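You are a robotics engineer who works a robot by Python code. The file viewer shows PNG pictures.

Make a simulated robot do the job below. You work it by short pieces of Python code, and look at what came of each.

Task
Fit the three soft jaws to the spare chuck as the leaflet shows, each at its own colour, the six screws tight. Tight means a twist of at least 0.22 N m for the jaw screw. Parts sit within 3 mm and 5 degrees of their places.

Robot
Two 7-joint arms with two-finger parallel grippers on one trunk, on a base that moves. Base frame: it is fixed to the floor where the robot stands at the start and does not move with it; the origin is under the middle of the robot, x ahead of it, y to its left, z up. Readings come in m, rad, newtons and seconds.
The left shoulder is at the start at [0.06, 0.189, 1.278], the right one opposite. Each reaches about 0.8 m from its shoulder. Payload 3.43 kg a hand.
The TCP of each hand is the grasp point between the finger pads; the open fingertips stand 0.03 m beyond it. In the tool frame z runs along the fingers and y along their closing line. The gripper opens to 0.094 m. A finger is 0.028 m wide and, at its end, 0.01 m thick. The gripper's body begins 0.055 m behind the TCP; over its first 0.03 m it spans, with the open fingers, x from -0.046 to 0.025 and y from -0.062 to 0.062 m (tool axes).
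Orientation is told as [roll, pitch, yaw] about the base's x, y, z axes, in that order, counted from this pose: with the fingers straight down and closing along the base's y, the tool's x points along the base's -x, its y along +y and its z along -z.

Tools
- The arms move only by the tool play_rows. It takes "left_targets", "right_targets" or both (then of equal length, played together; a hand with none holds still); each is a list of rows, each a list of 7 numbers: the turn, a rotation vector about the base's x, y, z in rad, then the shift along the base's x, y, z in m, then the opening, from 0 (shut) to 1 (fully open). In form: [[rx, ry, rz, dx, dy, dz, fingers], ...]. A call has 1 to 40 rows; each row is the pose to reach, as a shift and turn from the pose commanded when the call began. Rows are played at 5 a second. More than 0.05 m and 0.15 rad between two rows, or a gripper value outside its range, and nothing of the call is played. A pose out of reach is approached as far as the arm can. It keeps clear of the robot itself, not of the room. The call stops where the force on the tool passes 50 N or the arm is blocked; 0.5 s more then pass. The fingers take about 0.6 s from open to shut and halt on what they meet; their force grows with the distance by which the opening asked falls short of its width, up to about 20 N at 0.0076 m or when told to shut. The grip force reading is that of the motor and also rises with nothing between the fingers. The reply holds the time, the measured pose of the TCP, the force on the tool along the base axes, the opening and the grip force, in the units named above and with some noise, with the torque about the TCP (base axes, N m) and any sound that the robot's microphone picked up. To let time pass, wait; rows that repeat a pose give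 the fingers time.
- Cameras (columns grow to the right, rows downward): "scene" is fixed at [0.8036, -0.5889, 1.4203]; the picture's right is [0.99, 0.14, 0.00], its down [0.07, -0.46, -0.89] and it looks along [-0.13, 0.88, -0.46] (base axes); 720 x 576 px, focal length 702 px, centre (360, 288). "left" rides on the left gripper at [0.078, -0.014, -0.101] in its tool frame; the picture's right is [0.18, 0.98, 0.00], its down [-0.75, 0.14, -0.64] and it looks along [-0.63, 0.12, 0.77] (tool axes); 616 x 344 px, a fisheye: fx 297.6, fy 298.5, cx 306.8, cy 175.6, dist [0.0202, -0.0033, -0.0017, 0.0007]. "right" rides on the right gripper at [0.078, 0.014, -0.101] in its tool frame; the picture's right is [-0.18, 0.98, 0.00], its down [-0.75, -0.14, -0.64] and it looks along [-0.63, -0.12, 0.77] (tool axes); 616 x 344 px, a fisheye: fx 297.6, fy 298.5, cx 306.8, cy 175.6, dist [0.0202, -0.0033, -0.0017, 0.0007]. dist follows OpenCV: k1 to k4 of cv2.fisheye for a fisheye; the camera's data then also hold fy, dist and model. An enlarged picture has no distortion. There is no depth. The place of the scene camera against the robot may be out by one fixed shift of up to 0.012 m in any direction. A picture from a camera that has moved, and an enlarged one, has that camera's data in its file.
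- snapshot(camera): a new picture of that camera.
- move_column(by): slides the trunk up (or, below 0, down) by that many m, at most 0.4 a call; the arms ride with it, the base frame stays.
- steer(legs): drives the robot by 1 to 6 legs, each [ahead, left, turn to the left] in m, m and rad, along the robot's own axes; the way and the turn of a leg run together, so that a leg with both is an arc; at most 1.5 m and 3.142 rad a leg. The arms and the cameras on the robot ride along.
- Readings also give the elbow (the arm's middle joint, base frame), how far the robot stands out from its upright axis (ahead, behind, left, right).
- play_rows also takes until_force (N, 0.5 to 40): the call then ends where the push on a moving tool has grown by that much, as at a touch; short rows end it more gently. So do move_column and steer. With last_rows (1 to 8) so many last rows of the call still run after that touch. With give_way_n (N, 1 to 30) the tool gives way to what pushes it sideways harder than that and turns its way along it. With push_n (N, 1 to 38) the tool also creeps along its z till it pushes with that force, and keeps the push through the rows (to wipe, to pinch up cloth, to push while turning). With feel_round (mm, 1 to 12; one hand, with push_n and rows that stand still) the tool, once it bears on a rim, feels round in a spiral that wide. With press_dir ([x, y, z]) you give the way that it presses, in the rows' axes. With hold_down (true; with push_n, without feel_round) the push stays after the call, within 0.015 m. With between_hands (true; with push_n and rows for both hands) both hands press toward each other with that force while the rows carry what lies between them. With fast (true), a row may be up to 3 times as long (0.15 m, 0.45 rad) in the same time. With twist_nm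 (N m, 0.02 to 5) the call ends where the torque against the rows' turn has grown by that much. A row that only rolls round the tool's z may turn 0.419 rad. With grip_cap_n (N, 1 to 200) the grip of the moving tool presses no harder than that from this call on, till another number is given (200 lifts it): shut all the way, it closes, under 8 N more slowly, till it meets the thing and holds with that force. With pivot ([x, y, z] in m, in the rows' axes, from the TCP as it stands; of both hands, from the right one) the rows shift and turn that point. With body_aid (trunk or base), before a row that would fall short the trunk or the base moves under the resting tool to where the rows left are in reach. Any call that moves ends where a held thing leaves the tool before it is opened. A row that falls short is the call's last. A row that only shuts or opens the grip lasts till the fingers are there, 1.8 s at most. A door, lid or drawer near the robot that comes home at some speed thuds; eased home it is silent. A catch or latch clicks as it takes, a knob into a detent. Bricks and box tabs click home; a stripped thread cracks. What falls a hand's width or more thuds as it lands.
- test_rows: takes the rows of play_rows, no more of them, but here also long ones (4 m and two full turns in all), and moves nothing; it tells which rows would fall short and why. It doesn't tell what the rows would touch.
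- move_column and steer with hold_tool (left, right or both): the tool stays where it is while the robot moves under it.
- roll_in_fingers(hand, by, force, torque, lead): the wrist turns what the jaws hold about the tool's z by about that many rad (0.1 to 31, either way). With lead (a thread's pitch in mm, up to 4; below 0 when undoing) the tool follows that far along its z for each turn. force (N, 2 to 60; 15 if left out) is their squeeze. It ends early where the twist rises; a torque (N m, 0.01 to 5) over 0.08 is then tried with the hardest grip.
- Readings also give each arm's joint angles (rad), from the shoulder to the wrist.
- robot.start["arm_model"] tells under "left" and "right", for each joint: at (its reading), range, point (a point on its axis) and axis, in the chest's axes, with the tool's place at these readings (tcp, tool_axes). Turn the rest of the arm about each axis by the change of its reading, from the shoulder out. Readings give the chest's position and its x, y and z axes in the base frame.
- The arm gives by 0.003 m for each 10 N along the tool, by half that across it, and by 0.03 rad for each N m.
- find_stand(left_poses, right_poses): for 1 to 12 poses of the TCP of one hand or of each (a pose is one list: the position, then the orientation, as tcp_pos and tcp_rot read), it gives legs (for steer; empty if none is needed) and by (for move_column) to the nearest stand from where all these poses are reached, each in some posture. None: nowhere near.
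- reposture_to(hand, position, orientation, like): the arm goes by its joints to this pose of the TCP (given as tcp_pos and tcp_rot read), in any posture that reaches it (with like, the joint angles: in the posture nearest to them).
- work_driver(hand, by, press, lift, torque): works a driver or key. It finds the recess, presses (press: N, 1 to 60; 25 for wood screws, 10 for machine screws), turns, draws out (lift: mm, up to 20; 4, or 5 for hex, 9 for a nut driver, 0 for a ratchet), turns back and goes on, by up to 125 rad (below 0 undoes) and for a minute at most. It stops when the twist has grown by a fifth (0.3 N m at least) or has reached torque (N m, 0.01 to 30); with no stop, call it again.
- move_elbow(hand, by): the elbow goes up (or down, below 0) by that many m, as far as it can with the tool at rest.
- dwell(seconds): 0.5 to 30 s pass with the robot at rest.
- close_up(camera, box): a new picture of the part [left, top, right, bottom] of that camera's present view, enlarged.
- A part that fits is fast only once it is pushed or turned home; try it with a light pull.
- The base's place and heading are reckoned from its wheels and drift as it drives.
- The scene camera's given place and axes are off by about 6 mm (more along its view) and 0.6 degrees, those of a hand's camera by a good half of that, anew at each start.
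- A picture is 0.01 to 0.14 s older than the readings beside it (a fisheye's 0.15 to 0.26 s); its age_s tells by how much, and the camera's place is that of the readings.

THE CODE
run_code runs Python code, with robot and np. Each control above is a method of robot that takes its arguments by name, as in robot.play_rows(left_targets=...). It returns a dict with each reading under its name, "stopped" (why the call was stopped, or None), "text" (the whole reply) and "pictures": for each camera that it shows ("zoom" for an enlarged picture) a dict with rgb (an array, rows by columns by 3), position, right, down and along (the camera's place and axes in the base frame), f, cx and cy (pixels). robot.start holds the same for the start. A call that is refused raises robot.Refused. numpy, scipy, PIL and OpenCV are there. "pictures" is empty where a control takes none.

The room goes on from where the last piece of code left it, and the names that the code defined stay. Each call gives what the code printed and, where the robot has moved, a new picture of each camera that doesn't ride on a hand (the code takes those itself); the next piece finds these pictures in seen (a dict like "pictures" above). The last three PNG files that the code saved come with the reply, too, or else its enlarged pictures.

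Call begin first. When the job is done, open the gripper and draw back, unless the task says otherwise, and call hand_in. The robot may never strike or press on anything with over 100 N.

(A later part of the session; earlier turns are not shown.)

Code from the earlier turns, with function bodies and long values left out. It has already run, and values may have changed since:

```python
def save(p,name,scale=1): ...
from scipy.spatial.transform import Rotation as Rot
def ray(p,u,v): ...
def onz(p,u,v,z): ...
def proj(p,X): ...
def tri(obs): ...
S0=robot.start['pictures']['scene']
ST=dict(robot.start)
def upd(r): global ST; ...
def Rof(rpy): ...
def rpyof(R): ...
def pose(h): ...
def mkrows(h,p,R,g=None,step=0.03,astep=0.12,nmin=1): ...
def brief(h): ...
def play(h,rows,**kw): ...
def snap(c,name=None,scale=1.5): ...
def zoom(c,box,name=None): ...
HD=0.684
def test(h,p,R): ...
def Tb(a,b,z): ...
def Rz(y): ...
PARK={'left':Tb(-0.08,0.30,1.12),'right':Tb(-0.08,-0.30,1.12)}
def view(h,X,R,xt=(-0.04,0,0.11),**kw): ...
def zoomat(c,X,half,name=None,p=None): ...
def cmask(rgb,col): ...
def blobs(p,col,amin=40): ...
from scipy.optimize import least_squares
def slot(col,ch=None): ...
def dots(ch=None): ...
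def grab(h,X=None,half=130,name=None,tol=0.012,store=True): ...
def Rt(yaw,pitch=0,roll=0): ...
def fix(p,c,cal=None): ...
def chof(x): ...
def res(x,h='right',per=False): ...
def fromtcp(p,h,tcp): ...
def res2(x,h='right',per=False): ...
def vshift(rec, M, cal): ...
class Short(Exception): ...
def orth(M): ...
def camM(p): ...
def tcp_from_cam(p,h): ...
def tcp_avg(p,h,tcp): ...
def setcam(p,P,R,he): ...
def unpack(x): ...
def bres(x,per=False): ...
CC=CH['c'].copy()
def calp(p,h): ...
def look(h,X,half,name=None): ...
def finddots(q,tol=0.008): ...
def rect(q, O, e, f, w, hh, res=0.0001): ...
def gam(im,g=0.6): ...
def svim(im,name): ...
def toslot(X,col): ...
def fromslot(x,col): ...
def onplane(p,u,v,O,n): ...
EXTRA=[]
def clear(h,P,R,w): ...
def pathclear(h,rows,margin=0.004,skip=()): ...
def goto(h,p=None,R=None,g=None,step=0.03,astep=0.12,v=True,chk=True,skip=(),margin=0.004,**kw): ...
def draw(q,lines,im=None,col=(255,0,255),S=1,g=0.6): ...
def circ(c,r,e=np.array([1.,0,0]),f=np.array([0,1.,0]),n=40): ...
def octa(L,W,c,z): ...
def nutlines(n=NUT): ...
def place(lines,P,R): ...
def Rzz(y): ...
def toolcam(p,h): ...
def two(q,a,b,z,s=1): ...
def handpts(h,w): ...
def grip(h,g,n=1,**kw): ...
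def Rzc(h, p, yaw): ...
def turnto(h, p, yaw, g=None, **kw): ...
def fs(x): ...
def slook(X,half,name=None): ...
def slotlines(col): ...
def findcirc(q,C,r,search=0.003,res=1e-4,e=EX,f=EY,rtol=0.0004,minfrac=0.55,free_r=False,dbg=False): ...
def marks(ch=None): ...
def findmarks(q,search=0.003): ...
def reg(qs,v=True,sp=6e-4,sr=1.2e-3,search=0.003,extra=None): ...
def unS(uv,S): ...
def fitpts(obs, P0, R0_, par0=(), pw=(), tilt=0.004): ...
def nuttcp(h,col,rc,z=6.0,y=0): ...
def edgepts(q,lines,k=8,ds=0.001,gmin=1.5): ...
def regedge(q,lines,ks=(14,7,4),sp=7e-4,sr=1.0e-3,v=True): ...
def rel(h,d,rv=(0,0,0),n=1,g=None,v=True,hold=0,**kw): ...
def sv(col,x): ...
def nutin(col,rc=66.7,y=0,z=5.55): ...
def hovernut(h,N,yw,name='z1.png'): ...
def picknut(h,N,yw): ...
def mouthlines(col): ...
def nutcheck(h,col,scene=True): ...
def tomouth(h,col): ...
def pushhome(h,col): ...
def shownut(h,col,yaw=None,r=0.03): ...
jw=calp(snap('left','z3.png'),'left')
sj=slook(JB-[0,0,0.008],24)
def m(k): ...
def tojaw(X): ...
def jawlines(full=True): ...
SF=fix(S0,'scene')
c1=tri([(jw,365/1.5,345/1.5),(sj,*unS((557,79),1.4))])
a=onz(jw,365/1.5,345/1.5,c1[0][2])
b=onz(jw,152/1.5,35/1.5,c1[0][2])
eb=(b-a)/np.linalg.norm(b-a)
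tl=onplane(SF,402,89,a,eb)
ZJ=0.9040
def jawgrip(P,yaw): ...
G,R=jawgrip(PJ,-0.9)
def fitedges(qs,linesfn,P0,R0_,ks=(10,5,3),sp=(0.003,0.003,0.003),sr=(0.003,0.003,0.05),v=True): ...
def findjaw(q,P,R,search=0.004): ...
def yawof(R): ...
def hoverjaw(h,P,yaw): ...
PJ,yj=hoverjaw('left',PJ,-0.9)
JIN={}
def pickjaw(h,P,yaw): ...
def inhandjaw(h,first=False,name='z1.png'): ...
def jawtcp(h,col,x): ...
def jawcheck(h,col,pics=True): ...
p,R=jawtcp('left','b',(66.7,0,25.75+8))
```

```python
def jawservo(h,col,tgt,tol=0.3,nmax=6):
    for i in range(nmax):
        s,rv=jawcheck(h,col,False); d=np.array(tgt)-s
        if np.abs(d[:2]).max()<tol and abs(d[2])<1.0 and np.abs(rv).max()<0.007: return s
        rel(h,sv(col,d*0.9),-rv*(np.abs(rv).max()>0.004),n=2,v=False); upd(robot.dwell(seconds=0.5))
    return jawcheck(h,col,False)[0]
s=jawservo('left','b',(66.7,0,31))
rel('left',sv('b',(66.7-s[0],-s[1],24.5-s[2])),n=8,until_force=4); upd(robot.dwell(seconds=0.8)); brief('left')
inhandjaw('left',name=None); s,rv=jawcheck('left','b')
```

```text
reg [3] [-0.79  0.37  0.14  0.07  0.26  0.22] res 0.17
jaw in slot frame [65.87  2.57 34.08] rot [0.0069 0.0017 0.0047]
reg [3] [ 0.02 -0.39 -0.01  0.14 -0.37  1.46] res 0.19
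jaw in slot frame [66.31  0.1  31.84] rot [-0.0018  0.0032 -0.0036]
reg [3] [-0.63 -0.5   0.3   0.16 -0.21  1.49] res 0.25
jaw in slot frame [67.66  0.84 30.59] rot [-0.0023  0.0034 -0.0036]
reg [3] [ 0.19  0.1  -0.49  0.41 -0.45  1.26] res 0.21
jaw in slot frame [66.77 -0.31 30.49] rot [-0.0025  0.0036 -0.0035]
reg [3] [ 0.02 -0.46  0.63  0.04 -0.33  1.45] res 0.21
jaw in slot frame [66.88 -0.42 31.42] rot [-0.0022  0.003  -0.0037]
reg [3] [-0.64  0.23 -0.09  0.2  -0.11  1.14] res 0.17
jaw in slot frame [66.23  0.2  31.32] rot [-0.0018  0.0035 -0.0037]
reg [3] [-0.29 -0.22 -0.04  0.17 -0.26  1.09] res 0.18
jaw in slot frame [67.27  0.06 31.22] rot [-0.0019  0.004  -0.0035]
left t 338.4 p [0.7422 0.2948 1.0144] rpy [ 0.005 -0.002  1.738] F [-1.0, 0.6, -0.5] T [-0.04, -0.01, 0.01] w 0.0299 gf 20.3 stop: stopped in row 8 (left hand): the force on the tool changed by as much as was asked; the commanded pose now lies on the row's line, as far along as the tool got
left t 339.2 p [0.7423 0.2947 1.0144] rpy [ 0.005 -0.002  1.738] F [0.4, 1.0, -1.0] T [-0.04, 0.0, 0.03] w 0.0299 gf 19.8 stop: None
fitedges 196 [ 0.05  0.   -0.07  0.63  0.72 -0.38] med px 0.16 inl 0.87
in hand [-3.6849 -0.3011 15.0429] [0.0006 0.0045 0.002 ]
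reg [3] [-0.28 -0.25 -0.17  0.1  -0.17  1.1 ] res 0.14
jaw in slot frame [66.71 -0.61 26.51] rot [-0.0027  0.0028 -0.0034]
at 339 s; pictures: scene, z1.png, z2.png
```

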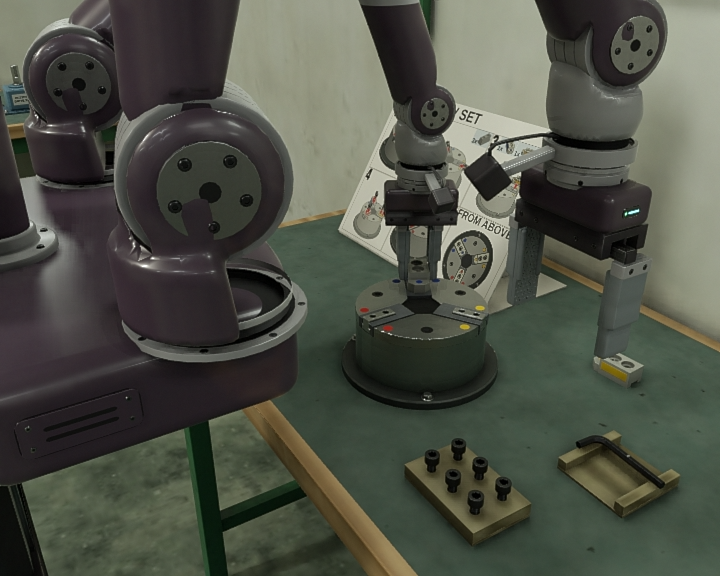

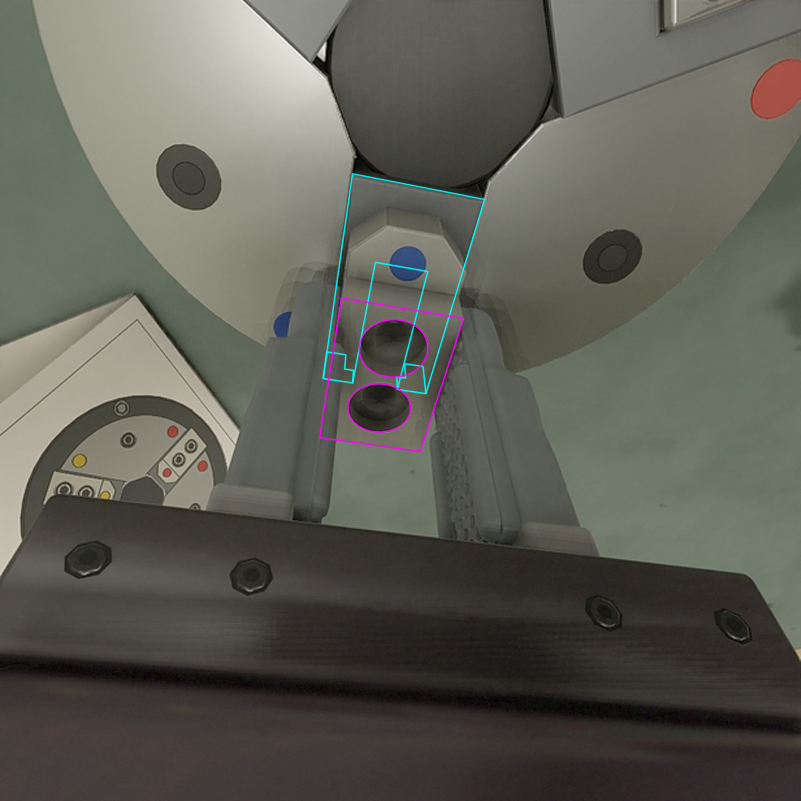

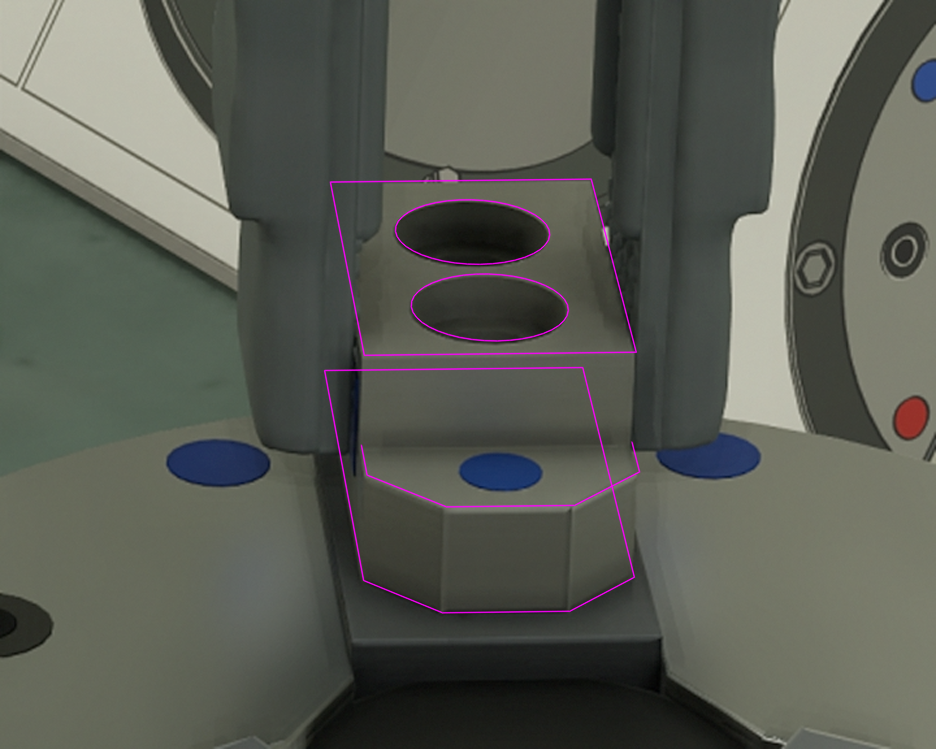

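```python
JAW={}
def jawmeasure(h,col,xt=(-0.0,0,0.075),yaw=None,pics=True):
    e,f,t=slot(col); X=fromslot((60,0,25.75),col)
    view(h,X,Rz(t if yaw is None else yaw),xt,v=False)
    qa=look(h,CC,172); q=look(h,fromslot((66.7,0,25.75),col),55); qa,q=reg([qa,q])
    P,R=findjaw(q,fromslot((66.7,0,25.75),col),Rzz(t+np.pi)); sn=slook(fromslot((66,0,14),col),30)
    P,R=fitedges([q,sn],lambda i:jawlines(False),P,R,ks=(6,3),sp=(0.002,0.002,0.002),sr=(0.02,0.02,0.03))
    s=toslot(P,col); print(col,'jaw at',np.round(s,2),'rot',Rot.from_matrix(Rzz(t+np.pi).T@R).as_rotvec()); JAW[col]=(s,R)
    if pics:
        Ls=place(jawlines(False),P,R)
        svim(draw(q,nutin(col)[2:],draw(q,Ls,S=1.3,g=0.7),S=1.3,col=(0,255,255)),'z1.png'); svim(draw(sn,Ls,S=1.3,g=0.8),'z2.png')
    return s
rel('left',sv('b',(0,0.4,-1.3)),n=2,hold=2)
s,rv=jawcheck('left','b',False)
grip('left',0.45,2); rel('left',[0,0,0.03],n=4,v=False); grip('left',1.0)
jawmeasure('left','b',xt=(0.035,0,0.06))
```

```text
left t 340.1 p [0.7418 0.2947 1.0143] rpy [0.003 0.    1.738] F [1.4, 0.3, 2.4] T [-0.01, -0.04, 0.0] w 0.0299 gf 20.3 stop: None
reg [3] [-0.27 -0.56 -0.54  0.27 -0.29  1.49] res 0.21
jaw in slot frame [66.77 -0.12 26.44] rot [-0.0042  0.0005 -0.0031]
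left t 340.9 p [0.7409 0.2935 1.0119] rpy [0.003 0.001 1.74 ] F [-0.1, -0.2, 0.5] T [0.0, 0.0, -0.04] w 0.0417 gf 0.1 stop: None
left t 342.8 p [0.7398 0.2957 1.0431] rpy [ 0.004 -0.001  1.738] F [0.7, -0.4, 0.3] T [0.0, -0.02, 0.02] w 0.094 gf 0.0 stop: None
reg [4, 2] [ 0.09  0.28  0.69  0.24 -0.31  0.42] res 0.57
holes [ 8.75  8.76  1.    1.   20.06]
fitedges 456 [ 0.03 -0.06  0.2   1.38  0.95 -0.57] med px 0.11 inl 0.99
b jaw at [67.02  0.02 25.95] rot [-0.0007  0.0015 -0.0034]
at 344 s; pictures: scene, z1.png, z2.png
```

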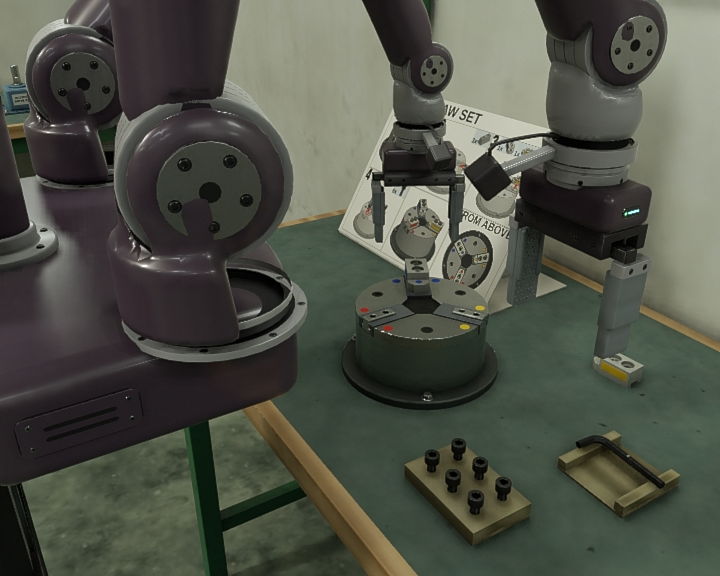

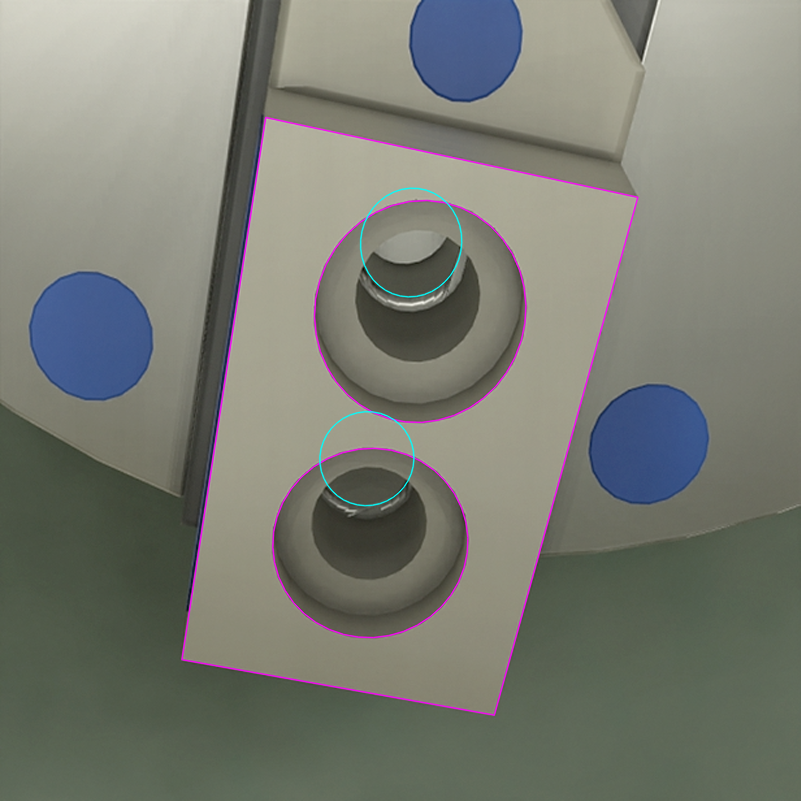

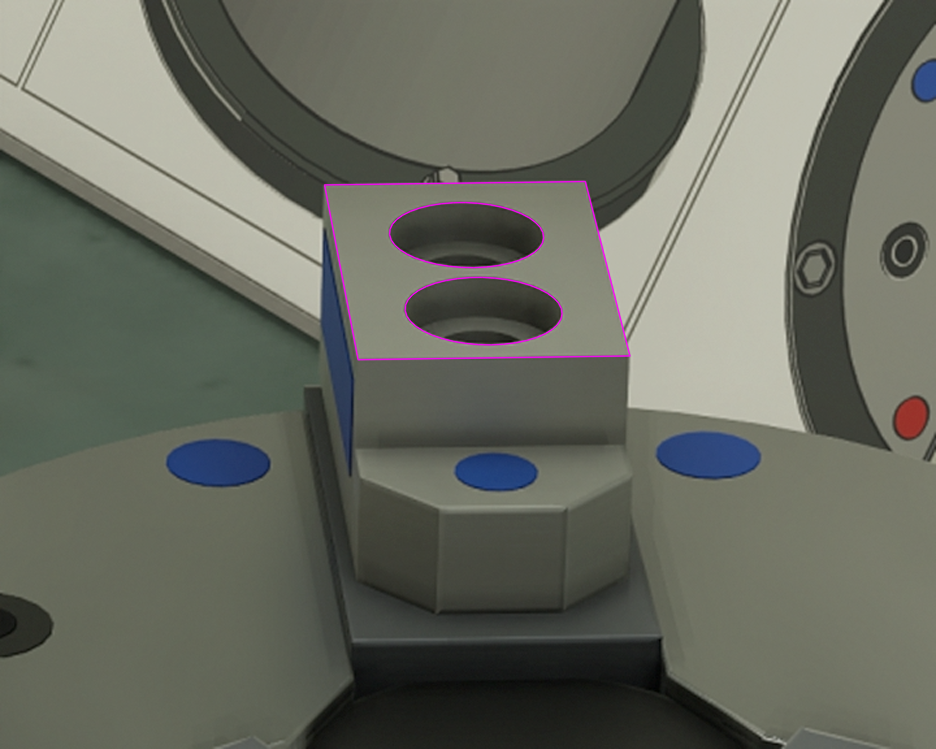

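```python
def setextra(cols,top=26.0):
    global EXTRA
    EXTRA=[]
    for col in cols:
        for i,r in enumerate((52,66,80)): EXTRA.append((f'jaw{col}{i}',fromslot((r,0,0),col),0.018,CC[2]+top/1000))
setextra('b')
A=onz(SF,247.5,337.8,ZJ);B=onz(SF,251.25,330.6,ZJ); print(A,B)
goto('left',pose('left')[0]+[0,0,0.02],v=False)
turnto('left',[0.58,0.30,1.03],-1.2); upd(robot.dwell(seconds=0.6))
q=look('left',(A+B)/2,50); svim(draw(q,place(jawlines(),(A+B)/2,Rzz(1.58)),S=1.3),'z1.png'); print(ST['left_joint angles'],ST['chest position'])
```

```text
[0.5079 0.2276 0.904 ] [0.5075 0.2478 0.904 ]
left t 348.2 p [0.658  0.3113 1.0538] rpy [-0.002 -0.001  0.271] F [-0.1, 0.8, 0.2] T [0.01, 0.04, 0.0] w 0.094 gf 0.1 stop: None
left t 351.2 p [0.5788 0.3005 1.0306] rpy [-0.004  0.003 -1.199] F [0.4, -0.7, -0.3] T [-0.01, -0.02, -0.01] w 0.094 gf 0.0 stop: None
[0.061, 0.536, 0.26, 2.311, -0.134, 0.035, -1.801] [0.4587, -0.0623, 1.282]
at 352 s; pictures: scene, z1.png
```

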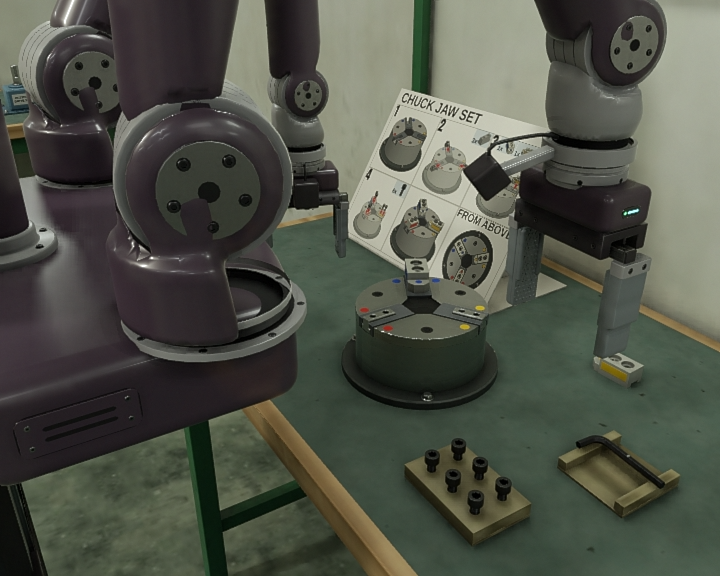

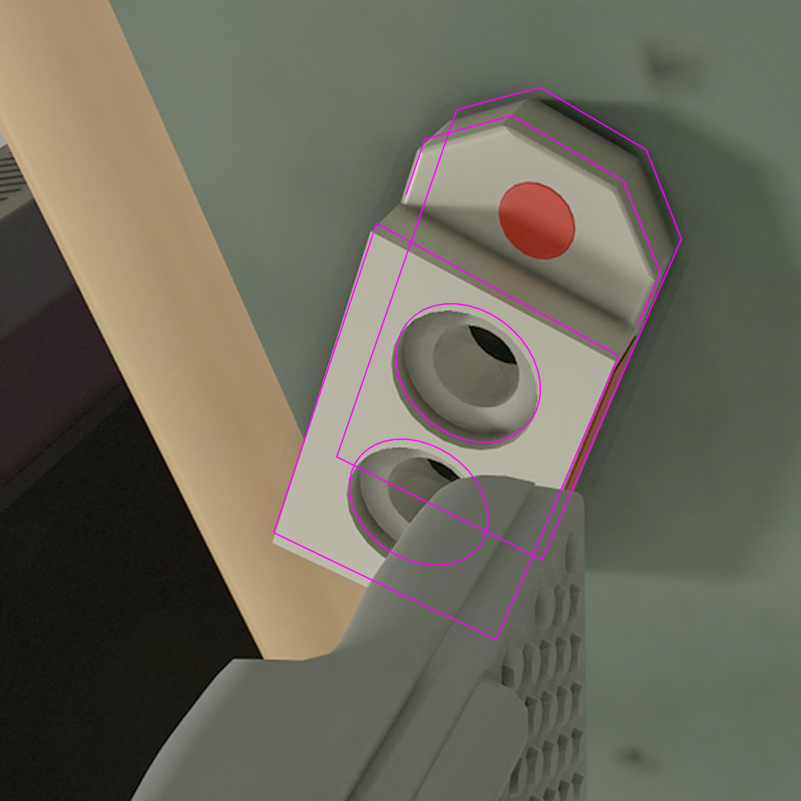

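```python
PJ,yj=hoverjaw('left',(A+B)/2+[0,-0.001,0],1.58); print(ST['left_joint angles'])
pickjaw('left',PJ,yj); print(ST['left_joint angles'])
```

```text
left t 354.5 p [0.508  0.2369 0.9576] rpy [ 0.001 -0.002 -1.567] F [0.1, -0.3, -0.2] T [-0.01, 0.01, -0.02] w 0.0488 gf 0.0 stop: None
holes [ 8.77  8.75  0.99  0.96 20.05]
fitedges 230 [-0.1   0.35  0.69  1.59 -0.3  -0.14] med px 0.06 inl 1.0
[0.5092 0.2376 0.9047] 1.5926275911284944
[0.08, 0.522, 0.799, 2.229, -0.007, -0.41, -2.321]
left t 357.1 p [0.5079 0.2386 0.9229] rpy [ 0.001 -0.004 -1.549] F [0.3, -1.0, 0.5] T [0.04, 0.02, 0.0] w 0.0488 gf 0.0 stop: None
left t 358.1 p [0.5078 0.2382 0.9232] rpy [-0.002  0.002 -1.549] F [0.8, -0.6, 2.6] T [0.02, 0.01, 0.01] w 0.0297 gf 19.8 stop: None
left t 359.6 p [0.5074 0.2384 0.9515] rpy [-0.002  0.    -1.549] F [-0.5, -0.5, -0.8] T [0.0, 0.02, 0.01] w 0.0297 gf 20.1 stop: None
left t 360.2 p [0.5073 0.2387 0.9517] rpy [-0.002  0.    -1.549] F [-0.4, -0.4, -1.1] T [0.0, 0.01, 0.01] w 0.0297 gf 20.0 stop: None
holes [ 8.53  8.51  0.62  0.85 19.47]
fitedges 207 [-1.18  0.13  1.64 -1.72 15.02 -0.72] med px 0.31 inl 0.83
in hand [ 0.1473 -0.5565 17.6367] [-0.0017  0.015  -0.0003]
[0.089, 0.538, 0.806, 2.206, 0.002, -0.408, -2.321]
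at 360 s; pictures: scene, z1.png
```

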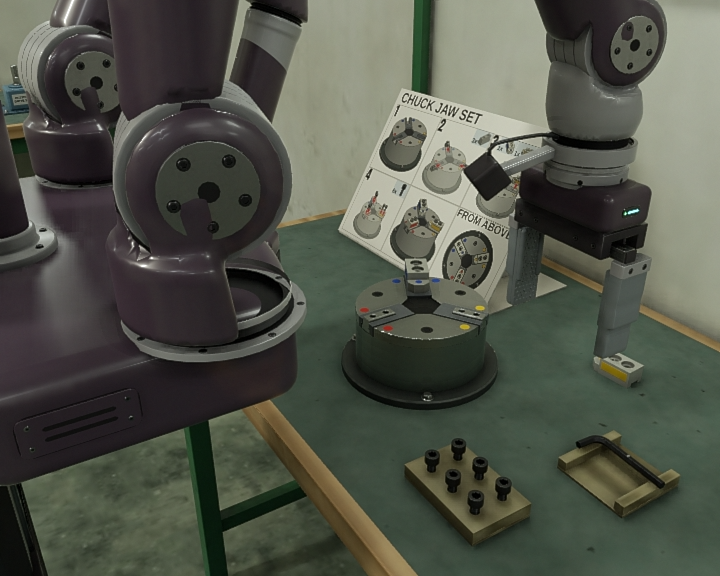

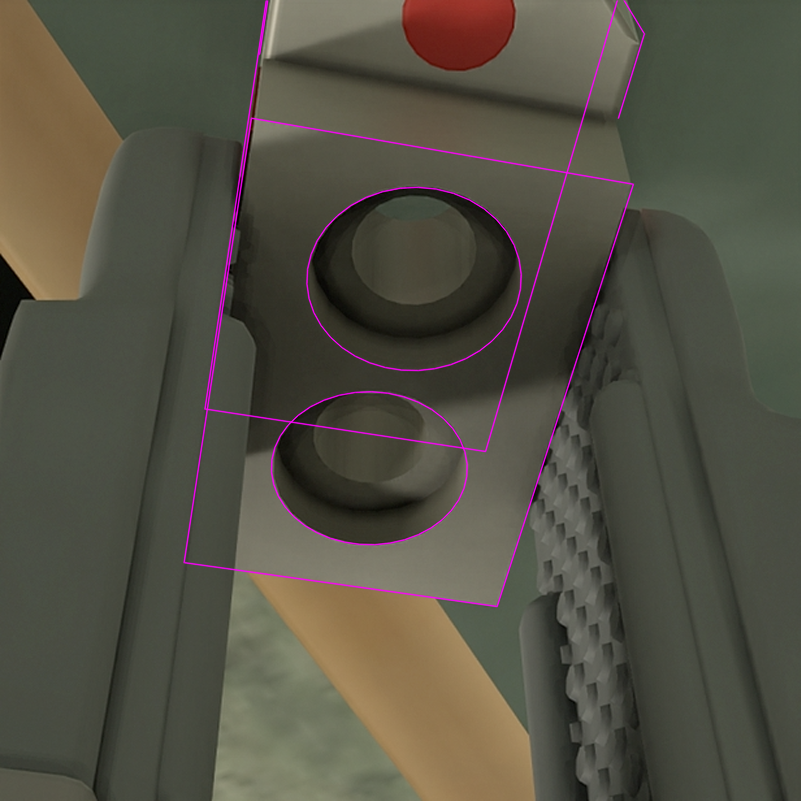

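```python
goto('left',[0.61,0.335,1.06],Rz(-1.55)); print(ST['left_joint angles'])
p,R=jawtcp('left','r',(66.7,0,25.75+40)); goto('left',p,Rz(slot('r')[2])); print(ST['left_joint angles'])
upd(robot.dwell(seconds=0.6)); inhandjaw('left',name=None)
p,R=jawtcp('left','r',(66.7,0,25.75+8)); goto('left',p,R,step=0.008); upd(robot.dwell(seconds=0.6))
inhandjaw('left',name='z3.png')
s,rv=jawcheck('left','r')
```

```text
left t 361.8 p [0.6099 0.3341 1.0597] rpy [-0.002  0.    -1.549] F [0.5, -0.2, -0.7] T [-0.02, 0.02, 0.02] w 0.0297 gf 19.4 stop: None
[0.079, 0.396, 0.401, 2.056, -0.003, 0.286, -2.307]
left t 364.0 p [0.703  0.1882 1.0567] rpy [ 0.003 -0.001 -2.447] F [0.1, 0.1, -0.7] T [-0.03, 0.0, 0.01] w 0.0297 gf 20.3 stop: None
[-0.471, 0.426, 0.403, 2.002, 0.009, 0.309, -2.662]
fitedges 225 [-0.39  0.09  0.67  1.52 -8.17  1.86] med px 0.2 inl 0.88
in hand [-0.2447 -0.4708 18.31  ] [-0.0002  0.0068  0.0016]
left t 366.1 p [0.6991 0.1879 1.0239] rpy [ 0.001 -0.001 -2.445] F [0.6, -1.5, -0.7] T [0.0, 0.0, 0.02] w 0.0297 gf 20.1 stop: None
fitedges 209 [-0.19  0.09  0.31  0.24 -3.16  0.61] med px 0.18 inl 0.86
in hand [-0.4314 -0.3804 18.6159] [0.     0.0037 0.0022]
reg [3] [ 0.17 -0.06 -0.22  0.21 -0.18  0.35] res 0.33
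jaw in slot frame [69.46 -0.1  33.26] rot [ 0.0011 -0.0028  0.0017]
at 367 s; pictures: scene, z3.png, z1.png, z2.png
```

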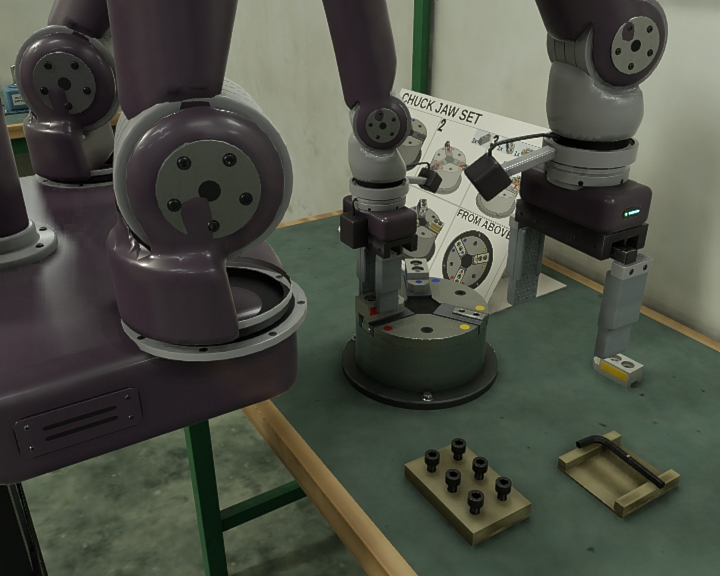

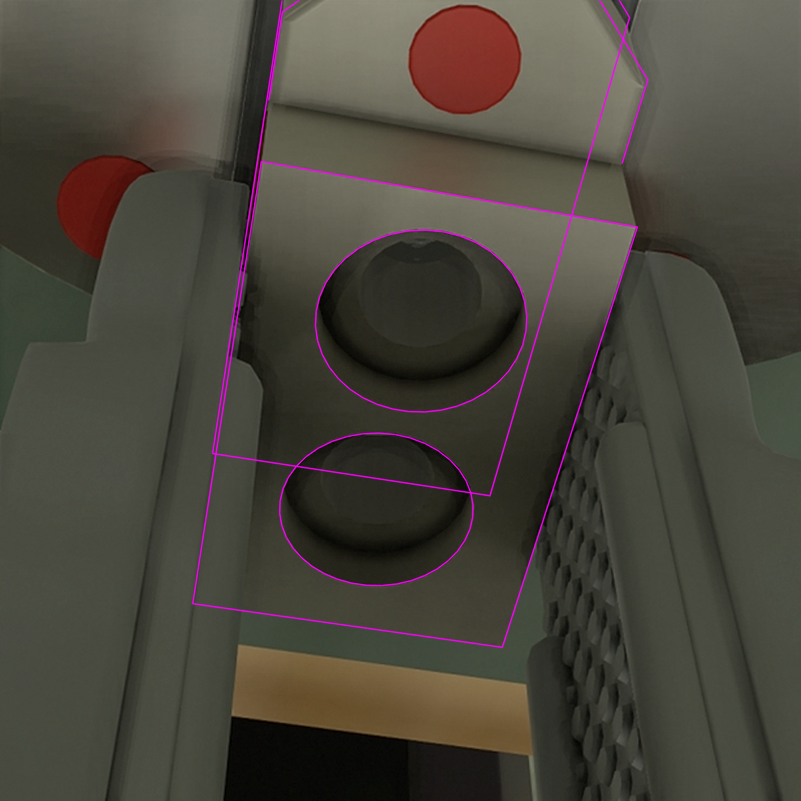

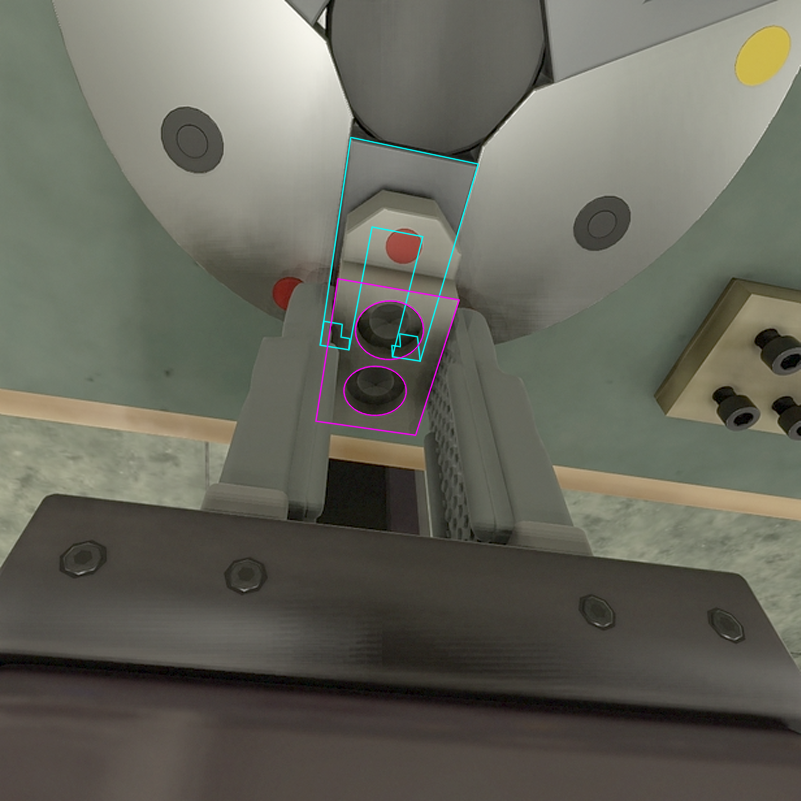

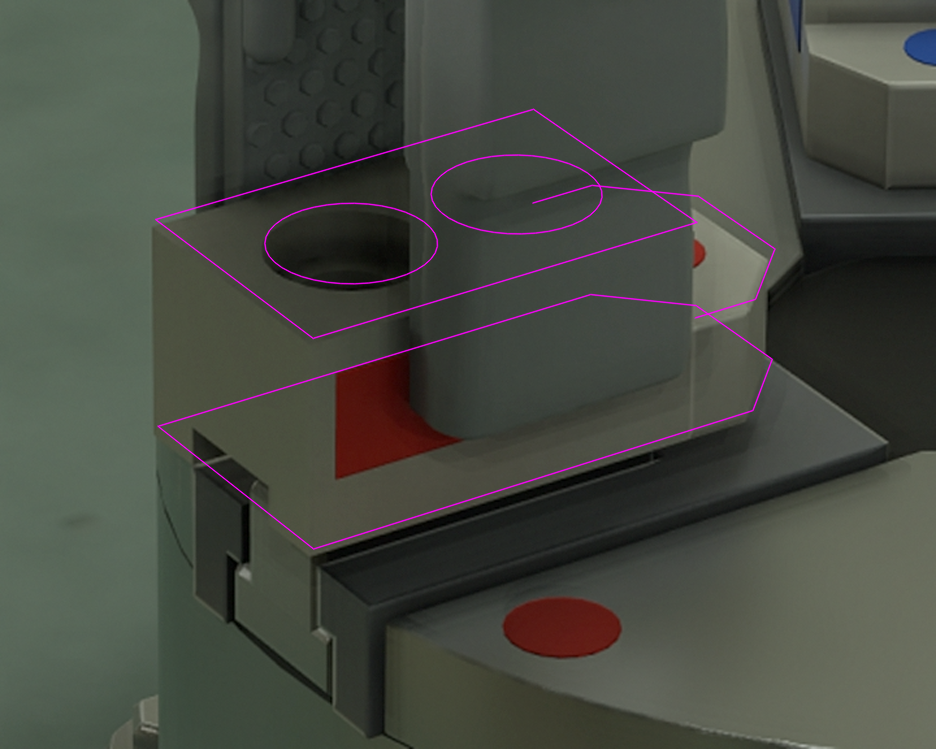

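```python
def refinejaw(h,col):
    P,R=pose(h); qa=look(h,P+R@[0.01,0,0.03],172); q=look(h,P+R@JIN[h][0],68); qa,q=reg([qa,q])
    Pj=q['tP']+q['tR']@JIN[h][0]; Rj=q['tR']@JIN[h][1]; sn=slook(Pj-[0,0,0.01],30)
    for it in range(3):
        Pj,Rj=fitedges([q,sn],lambda i:jawlines(False),Pj,Rj,ks=(9,5,3),sp=(0.002,0.002,0.002),sr=(0.005,0.005,0.01))
    JIN[h]=(q['tR'].T@(Pj-q['tP']),q['tR'].T@Rj); print('in hand',JIN[h][0]*1000,Rot.from_matrix(JIN[h][1]@np.diag([1.,-1,-1])).as_rotvec())
    svim(draw(sn,place(jawlines(),Pj,Rj),S=1.3,g=0.8),'z3.png')
refinejaw('left','r')
s=jawservo('left','r',(66.7,0,31.5),tol=0.4,nmax=5)
jawcheck('left','r')
```

```text
reg [3, 0] [ 0.17 -0.05 -0.22  0.19 -0.18  0.35] res 0.31
fitedges 305 [-0.27 -0.4  -0.72 -7.51  2.88  1.06] med px 0.19 inl 0.89
fitedges 304 [-0.01 -0.01 -0.02 -0.57  0.46 -0.03] med px 0.2 inl 0.89
fitedges 306 [ 0.    0.    0.    0.16 -0.07  0.03] med px 0.19 inl 0.89
in hand [-0.9041 -0.2474 19.3436] [-0.004  -0.0039  0.0011]
reg [3] [ 0.17 -0.05 -0.23  0.18 -0.1   0.31] res 0.27
jaw in slot frame [69.94  0.04 32.52] rot [-0.0068  0.0005  0.0027]
reg [3] [-0.24  0.57 -0.32  0.22  0.32  0.8 ] res 0.09
jaw in slot frame [66.47 -1.17 31.35] rot [-0.0024  0.0012 -0.001 ]
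reg [3] [-0.18 -0.4   0.04  0.09  0.42  1.29] res 0.21
jaw in slot frame [66.76 -0.24 31.33] rot [-0.003   0.0014 -0.0012]
reg [3] [-0.18 -0.4   0.05  0.12  0.33  1.26] res 0.18
jaw in slot frame [66.76 -0.24 31.34] rot [-0.003   0.0013 -0.0012]
at 369 s; pictures: scene, z3.png, z1.png, z2.png
```

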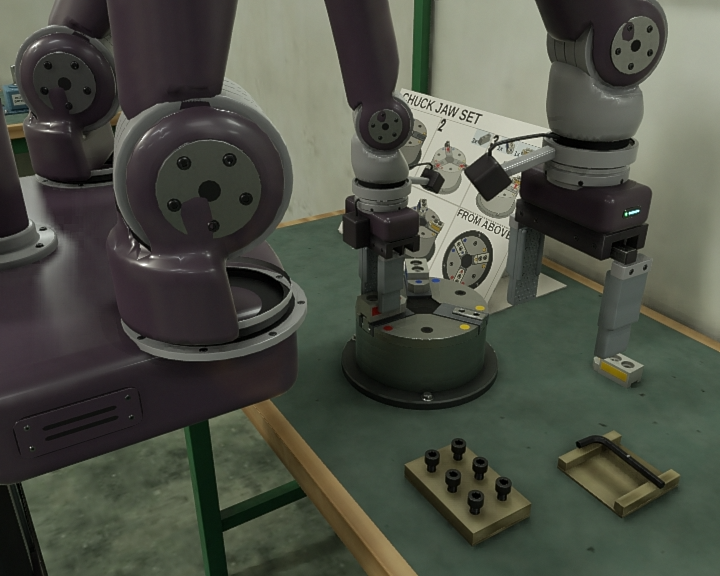

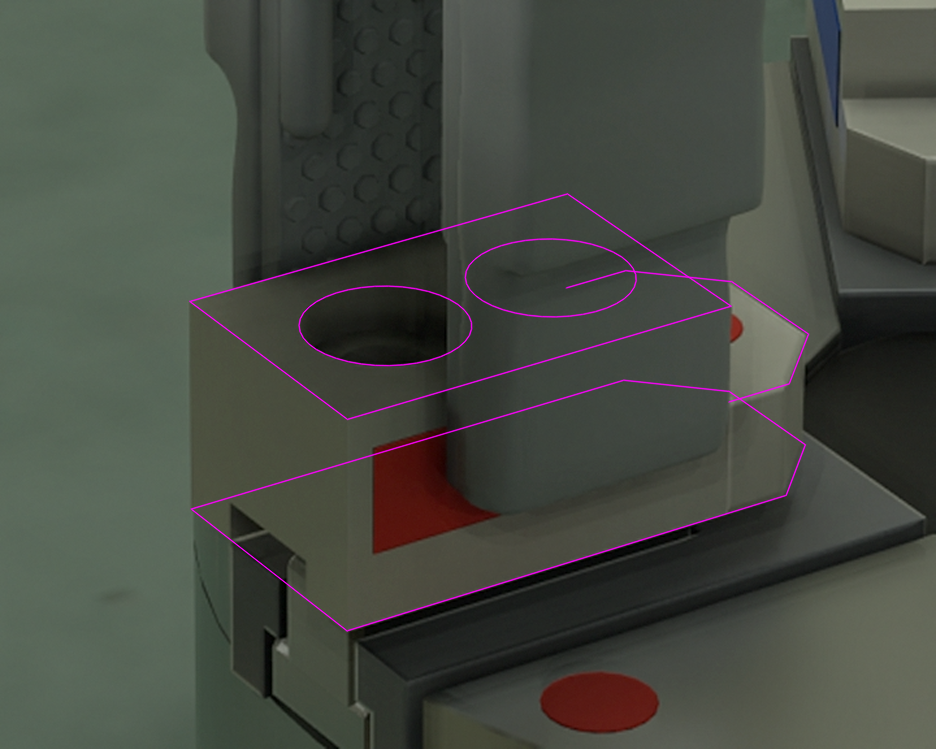

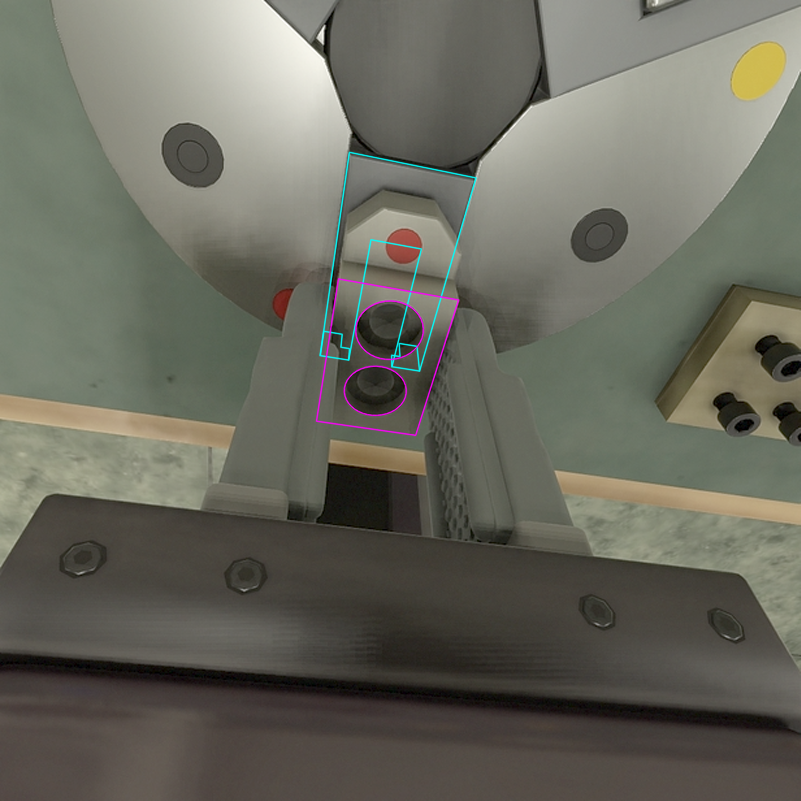

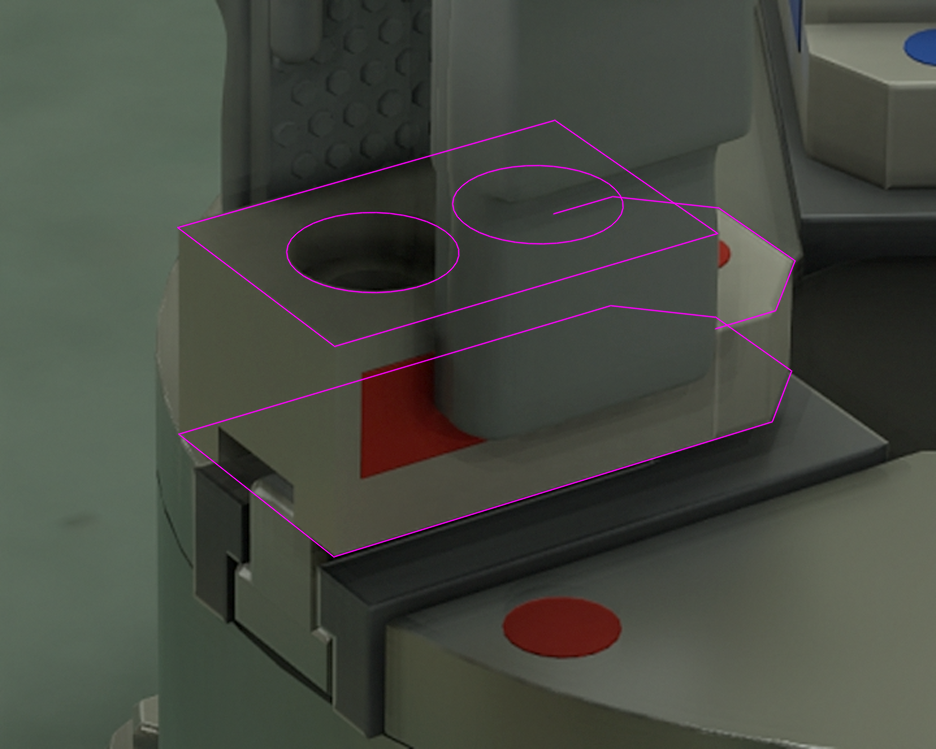

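```python
def seatjaw(h,col,s):
    rel(h,sv(col,(66.7-s[0],-s[1],27.3-s[2])),n=5,until_force=4); upd(robot.dwell(seconds=0.6))
    s,rv=jawcheck(h,col,False)
    if abs(s[0]-66.7)>0.4: 
        rel(h,sv(col,(66.7-s[0],-s[1]*0.5,0)),n=2,until_force=4,v=False); upd(robot.dwell(seconds=0.6)); s,rv=jawcheck(h,col,False)
    rel(h,sv(col,((66.7-s[0])*0.7,-s[1]*0.5,25.2-s[2])),n=3,hold=2)
    s,rv=jawcheck(h,col,False)
    if s[2]>27.2: raise Short('not seated')
    grip(h,0.45,2); rel(h,[0,0,0.03],n=4,v=False); grip(h,1.0)
    return jawmeasure(h,col,xt=(0.035,0,0.06))
seatjaw('left','r',s)
```

```text
left t 370.5 p [0.7017 0.1912 1.0214] rpy [-0.002  0.002 -2.449] F [-0.4, -1.7, -1.9] T [0.02, -0.01, 0.01] w 0.0297 gf 20.1 stop: None
reg [3] [-0.21 -0.65 -0.82 -0.03  0.49  0.53] res 0.19
jaw in slot frame [66.79 -0.09 28.12] rot [-0.0028  0.0016 -0.0013]
left t 372.2 p [0.7023 0.19   1.0161] rpy [-0.003  0.002 -2.449] F [-1.0, 1.3, 0.9] T [0.1, -0.01, 0.0] w 0.0297 gf 20.5 stop: None
reg [3] [-0.35 -0.51  0.89  0.12 -0.14  0.54] res 0.17
jaw in slot frame [66.8   0.55 25.81] rot [-0.0017  0.0015 -0.0011]
left t 373.0 p [0.7018 0.1904 1.0164] rpy [-0.003  0.002 -2.449] F [0.3, 0.3, 0.6] T [0.01, -0.06, -0.01] w 0.0425 gf 0.0 stop: None
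left t 375.2 p [0.7023 0.1907 1.0474] rpy [-0.004 -0.001 -2.448] F [-0.2, -0.2, 0.0] T [0.01, 0.02, -0.03] w 0.0937 gf 0.1 stop: None
reg [4, 2] [-0.25 -0.62  0.22 -0.28  0.1   0.47] res 0.39
holes [ 8.75  8.76  1.    1.   20.05]
fitedges 365 [0.02 0.05 0.16 1.03 1.76 0.04] med px 0.22 inl 0.98
r jaw at [66.82  0.62 25.91] rot [ 0.0019  0.0007 -0.0002]
at 377 s; pictures: scene, z1.png, z2.png
```

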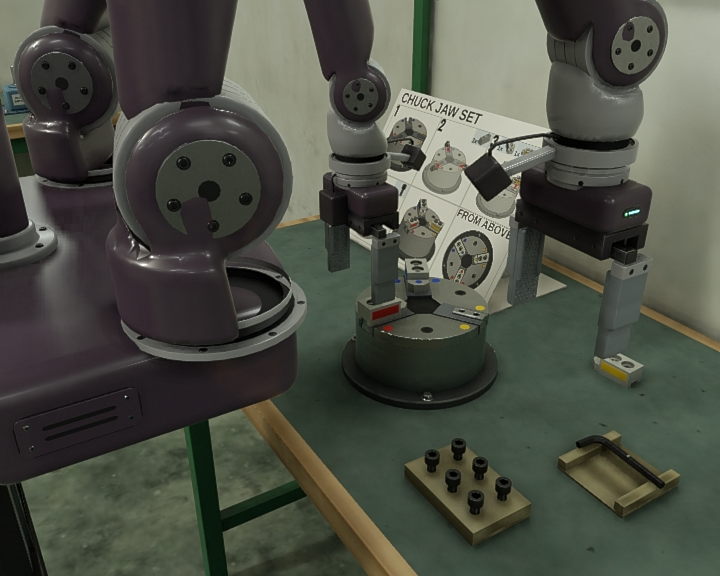

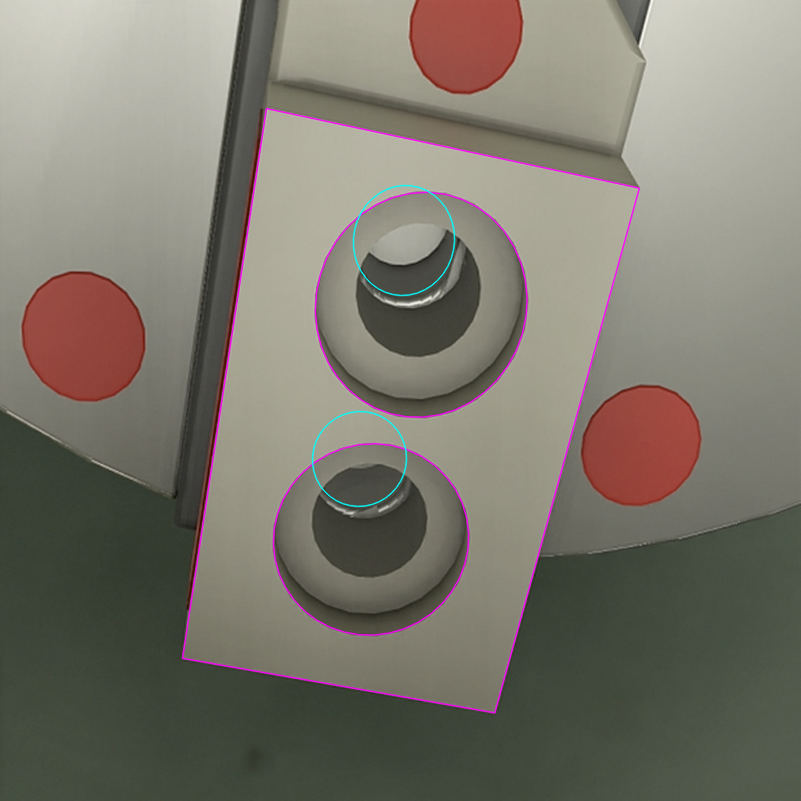

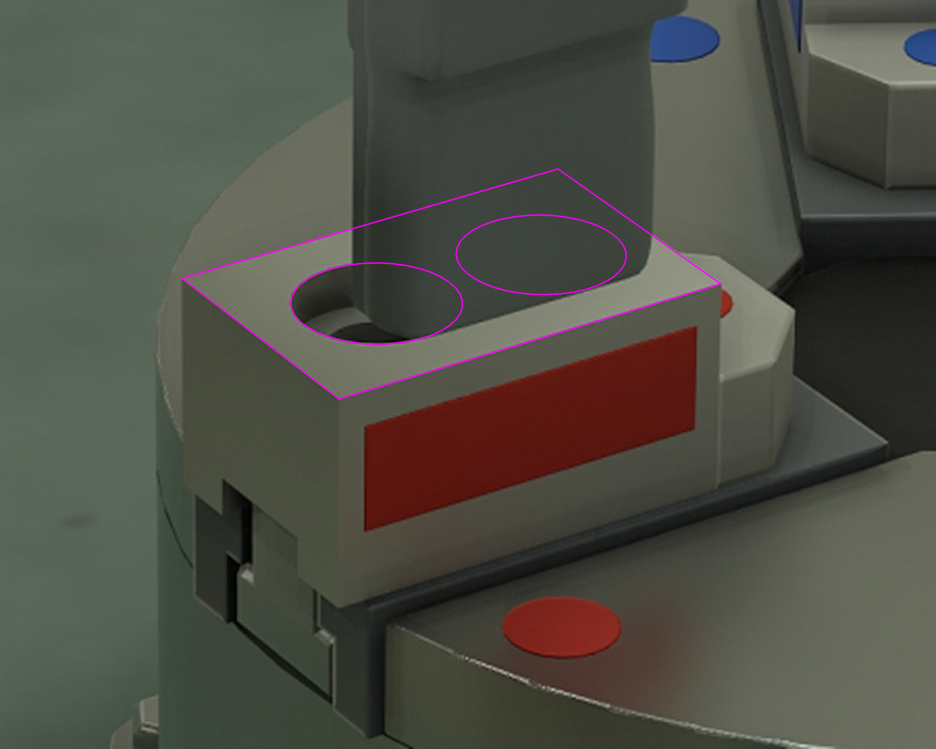

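```python
setextra('br')
goto('left',pose('left')[0]+[0,0,0.03],v=False); turnto('left',PARK['left'],HD); print(ST['left_joint angles'])
PY=np.array([1.019,0.234,ZJ]); yy=2.17
for dz in (0,0.04,0.08):
    G,R=jawgrip(PY,yy); print(test('right',G+[0,0,dz],R))
print(robot.find_stand(right_poses=[[*map(float,G+[0,0,dz]),0,0,yy+np.pi-2*np.pi] for dz in (0,0.04,0.08)])['text'])
```

```text
left t 381.1 p [0.593  0.2937 1.1041] rpy [ 0.003  0.001 -0.885] F [-0.3, -0.5, 0.0] T [0.0, -0.01, -0.03] w 0.0937 gf 0.0 stop: None
left t 384.9 p [0.5037 0.4208 1.1189] rpy [-0.009  0.004  0.684] F [-0.2, 0.9, 0.0] T [0.0, 0.03, 0.01] w 0.0937 gf 0.1 stop: None
[0.518, 0.265, 0.347, 2.032, 0.014, 0.503, -0.527]
right hand would fall short: row 1 (row 1: joint 6 at its end (1 is at the shoulder); short by 0.006 m and 0.017 rad; no clear posture reaches the last pose from here; it does with the base 0.1 m ahead and 0.0 to the left; it does with the tool turned by [0.262, -0.052, 0.0] rad about the base axes; with body_aid the robot looks for a place from which the rows are in reach)
right hand would fall short: row 1 (row 1: joint 6 at its end (1 is at the shoulder); short by 0.004 m and 0.017 rad; no clear posture reaches the last pose from here; it does with the base 0.1 m ahead and 0.0 to the left; it does with the tool turned by [0.262, -0.052, 0.0] rad about the base axes; with body_aid the robot looks for a place from which the rows are in reach)
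right hand would fall short: row 1 (row 1: joint 6 at its end (1 is at the shoulder); short by 0.008 m and 0.035 rad; no clear posture reaches the last pose from here; it does with the base 0.1 m ahead and 0.0 to the left; it does with the tool turned by [0.262, -0.052, 0.0] rad about the base axes; with body_aid the robot looks for a place from which the rows are in reach)
legs: [[0.15, 0.0, 0.0]]
by: 0.0
at 385 s; pictures: scene
```

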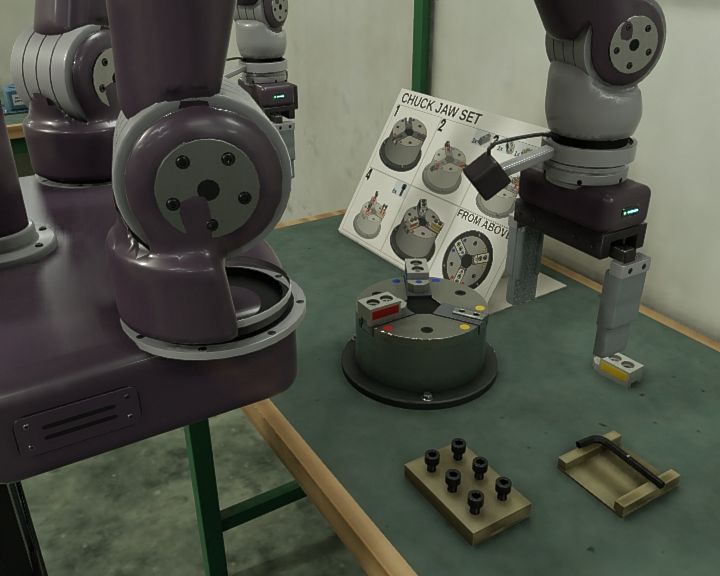

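```python
r=upd(robot.steer(legs=[[0.05,0,0]])); print(r['stopped'],r['robot x, y, heading']); upd(robot.dwell(seconds=1))
PJ,yj=hoverjaw('right',PY,yy); print(ST['right_joint angles'])
```

```text
None [0.5004, -0.0309, 0.685]
right t 391.7 p [1.0177 0.2318 0.9574] rpy [-0.002  0.002 -0.971] F [0.3, 0.1, -0.2] T [0.03, 0.01, 0.01] w 0.0484 gf 0.0 stop: None
holes [ 8.72  8.72  1.    1.   19.93]
fitedges 227 [0.01 0.07 0.14 2.58 2.82 0.53] med px 0.09 inl 1.0
[1.0187 0.2365 0.9041] 2.3356363169963634
[-0.126, 1.119, 0.304, 0.981, 0.005, 0.737, 1.775]
at 392 s; pictures: scene, z1.png
```

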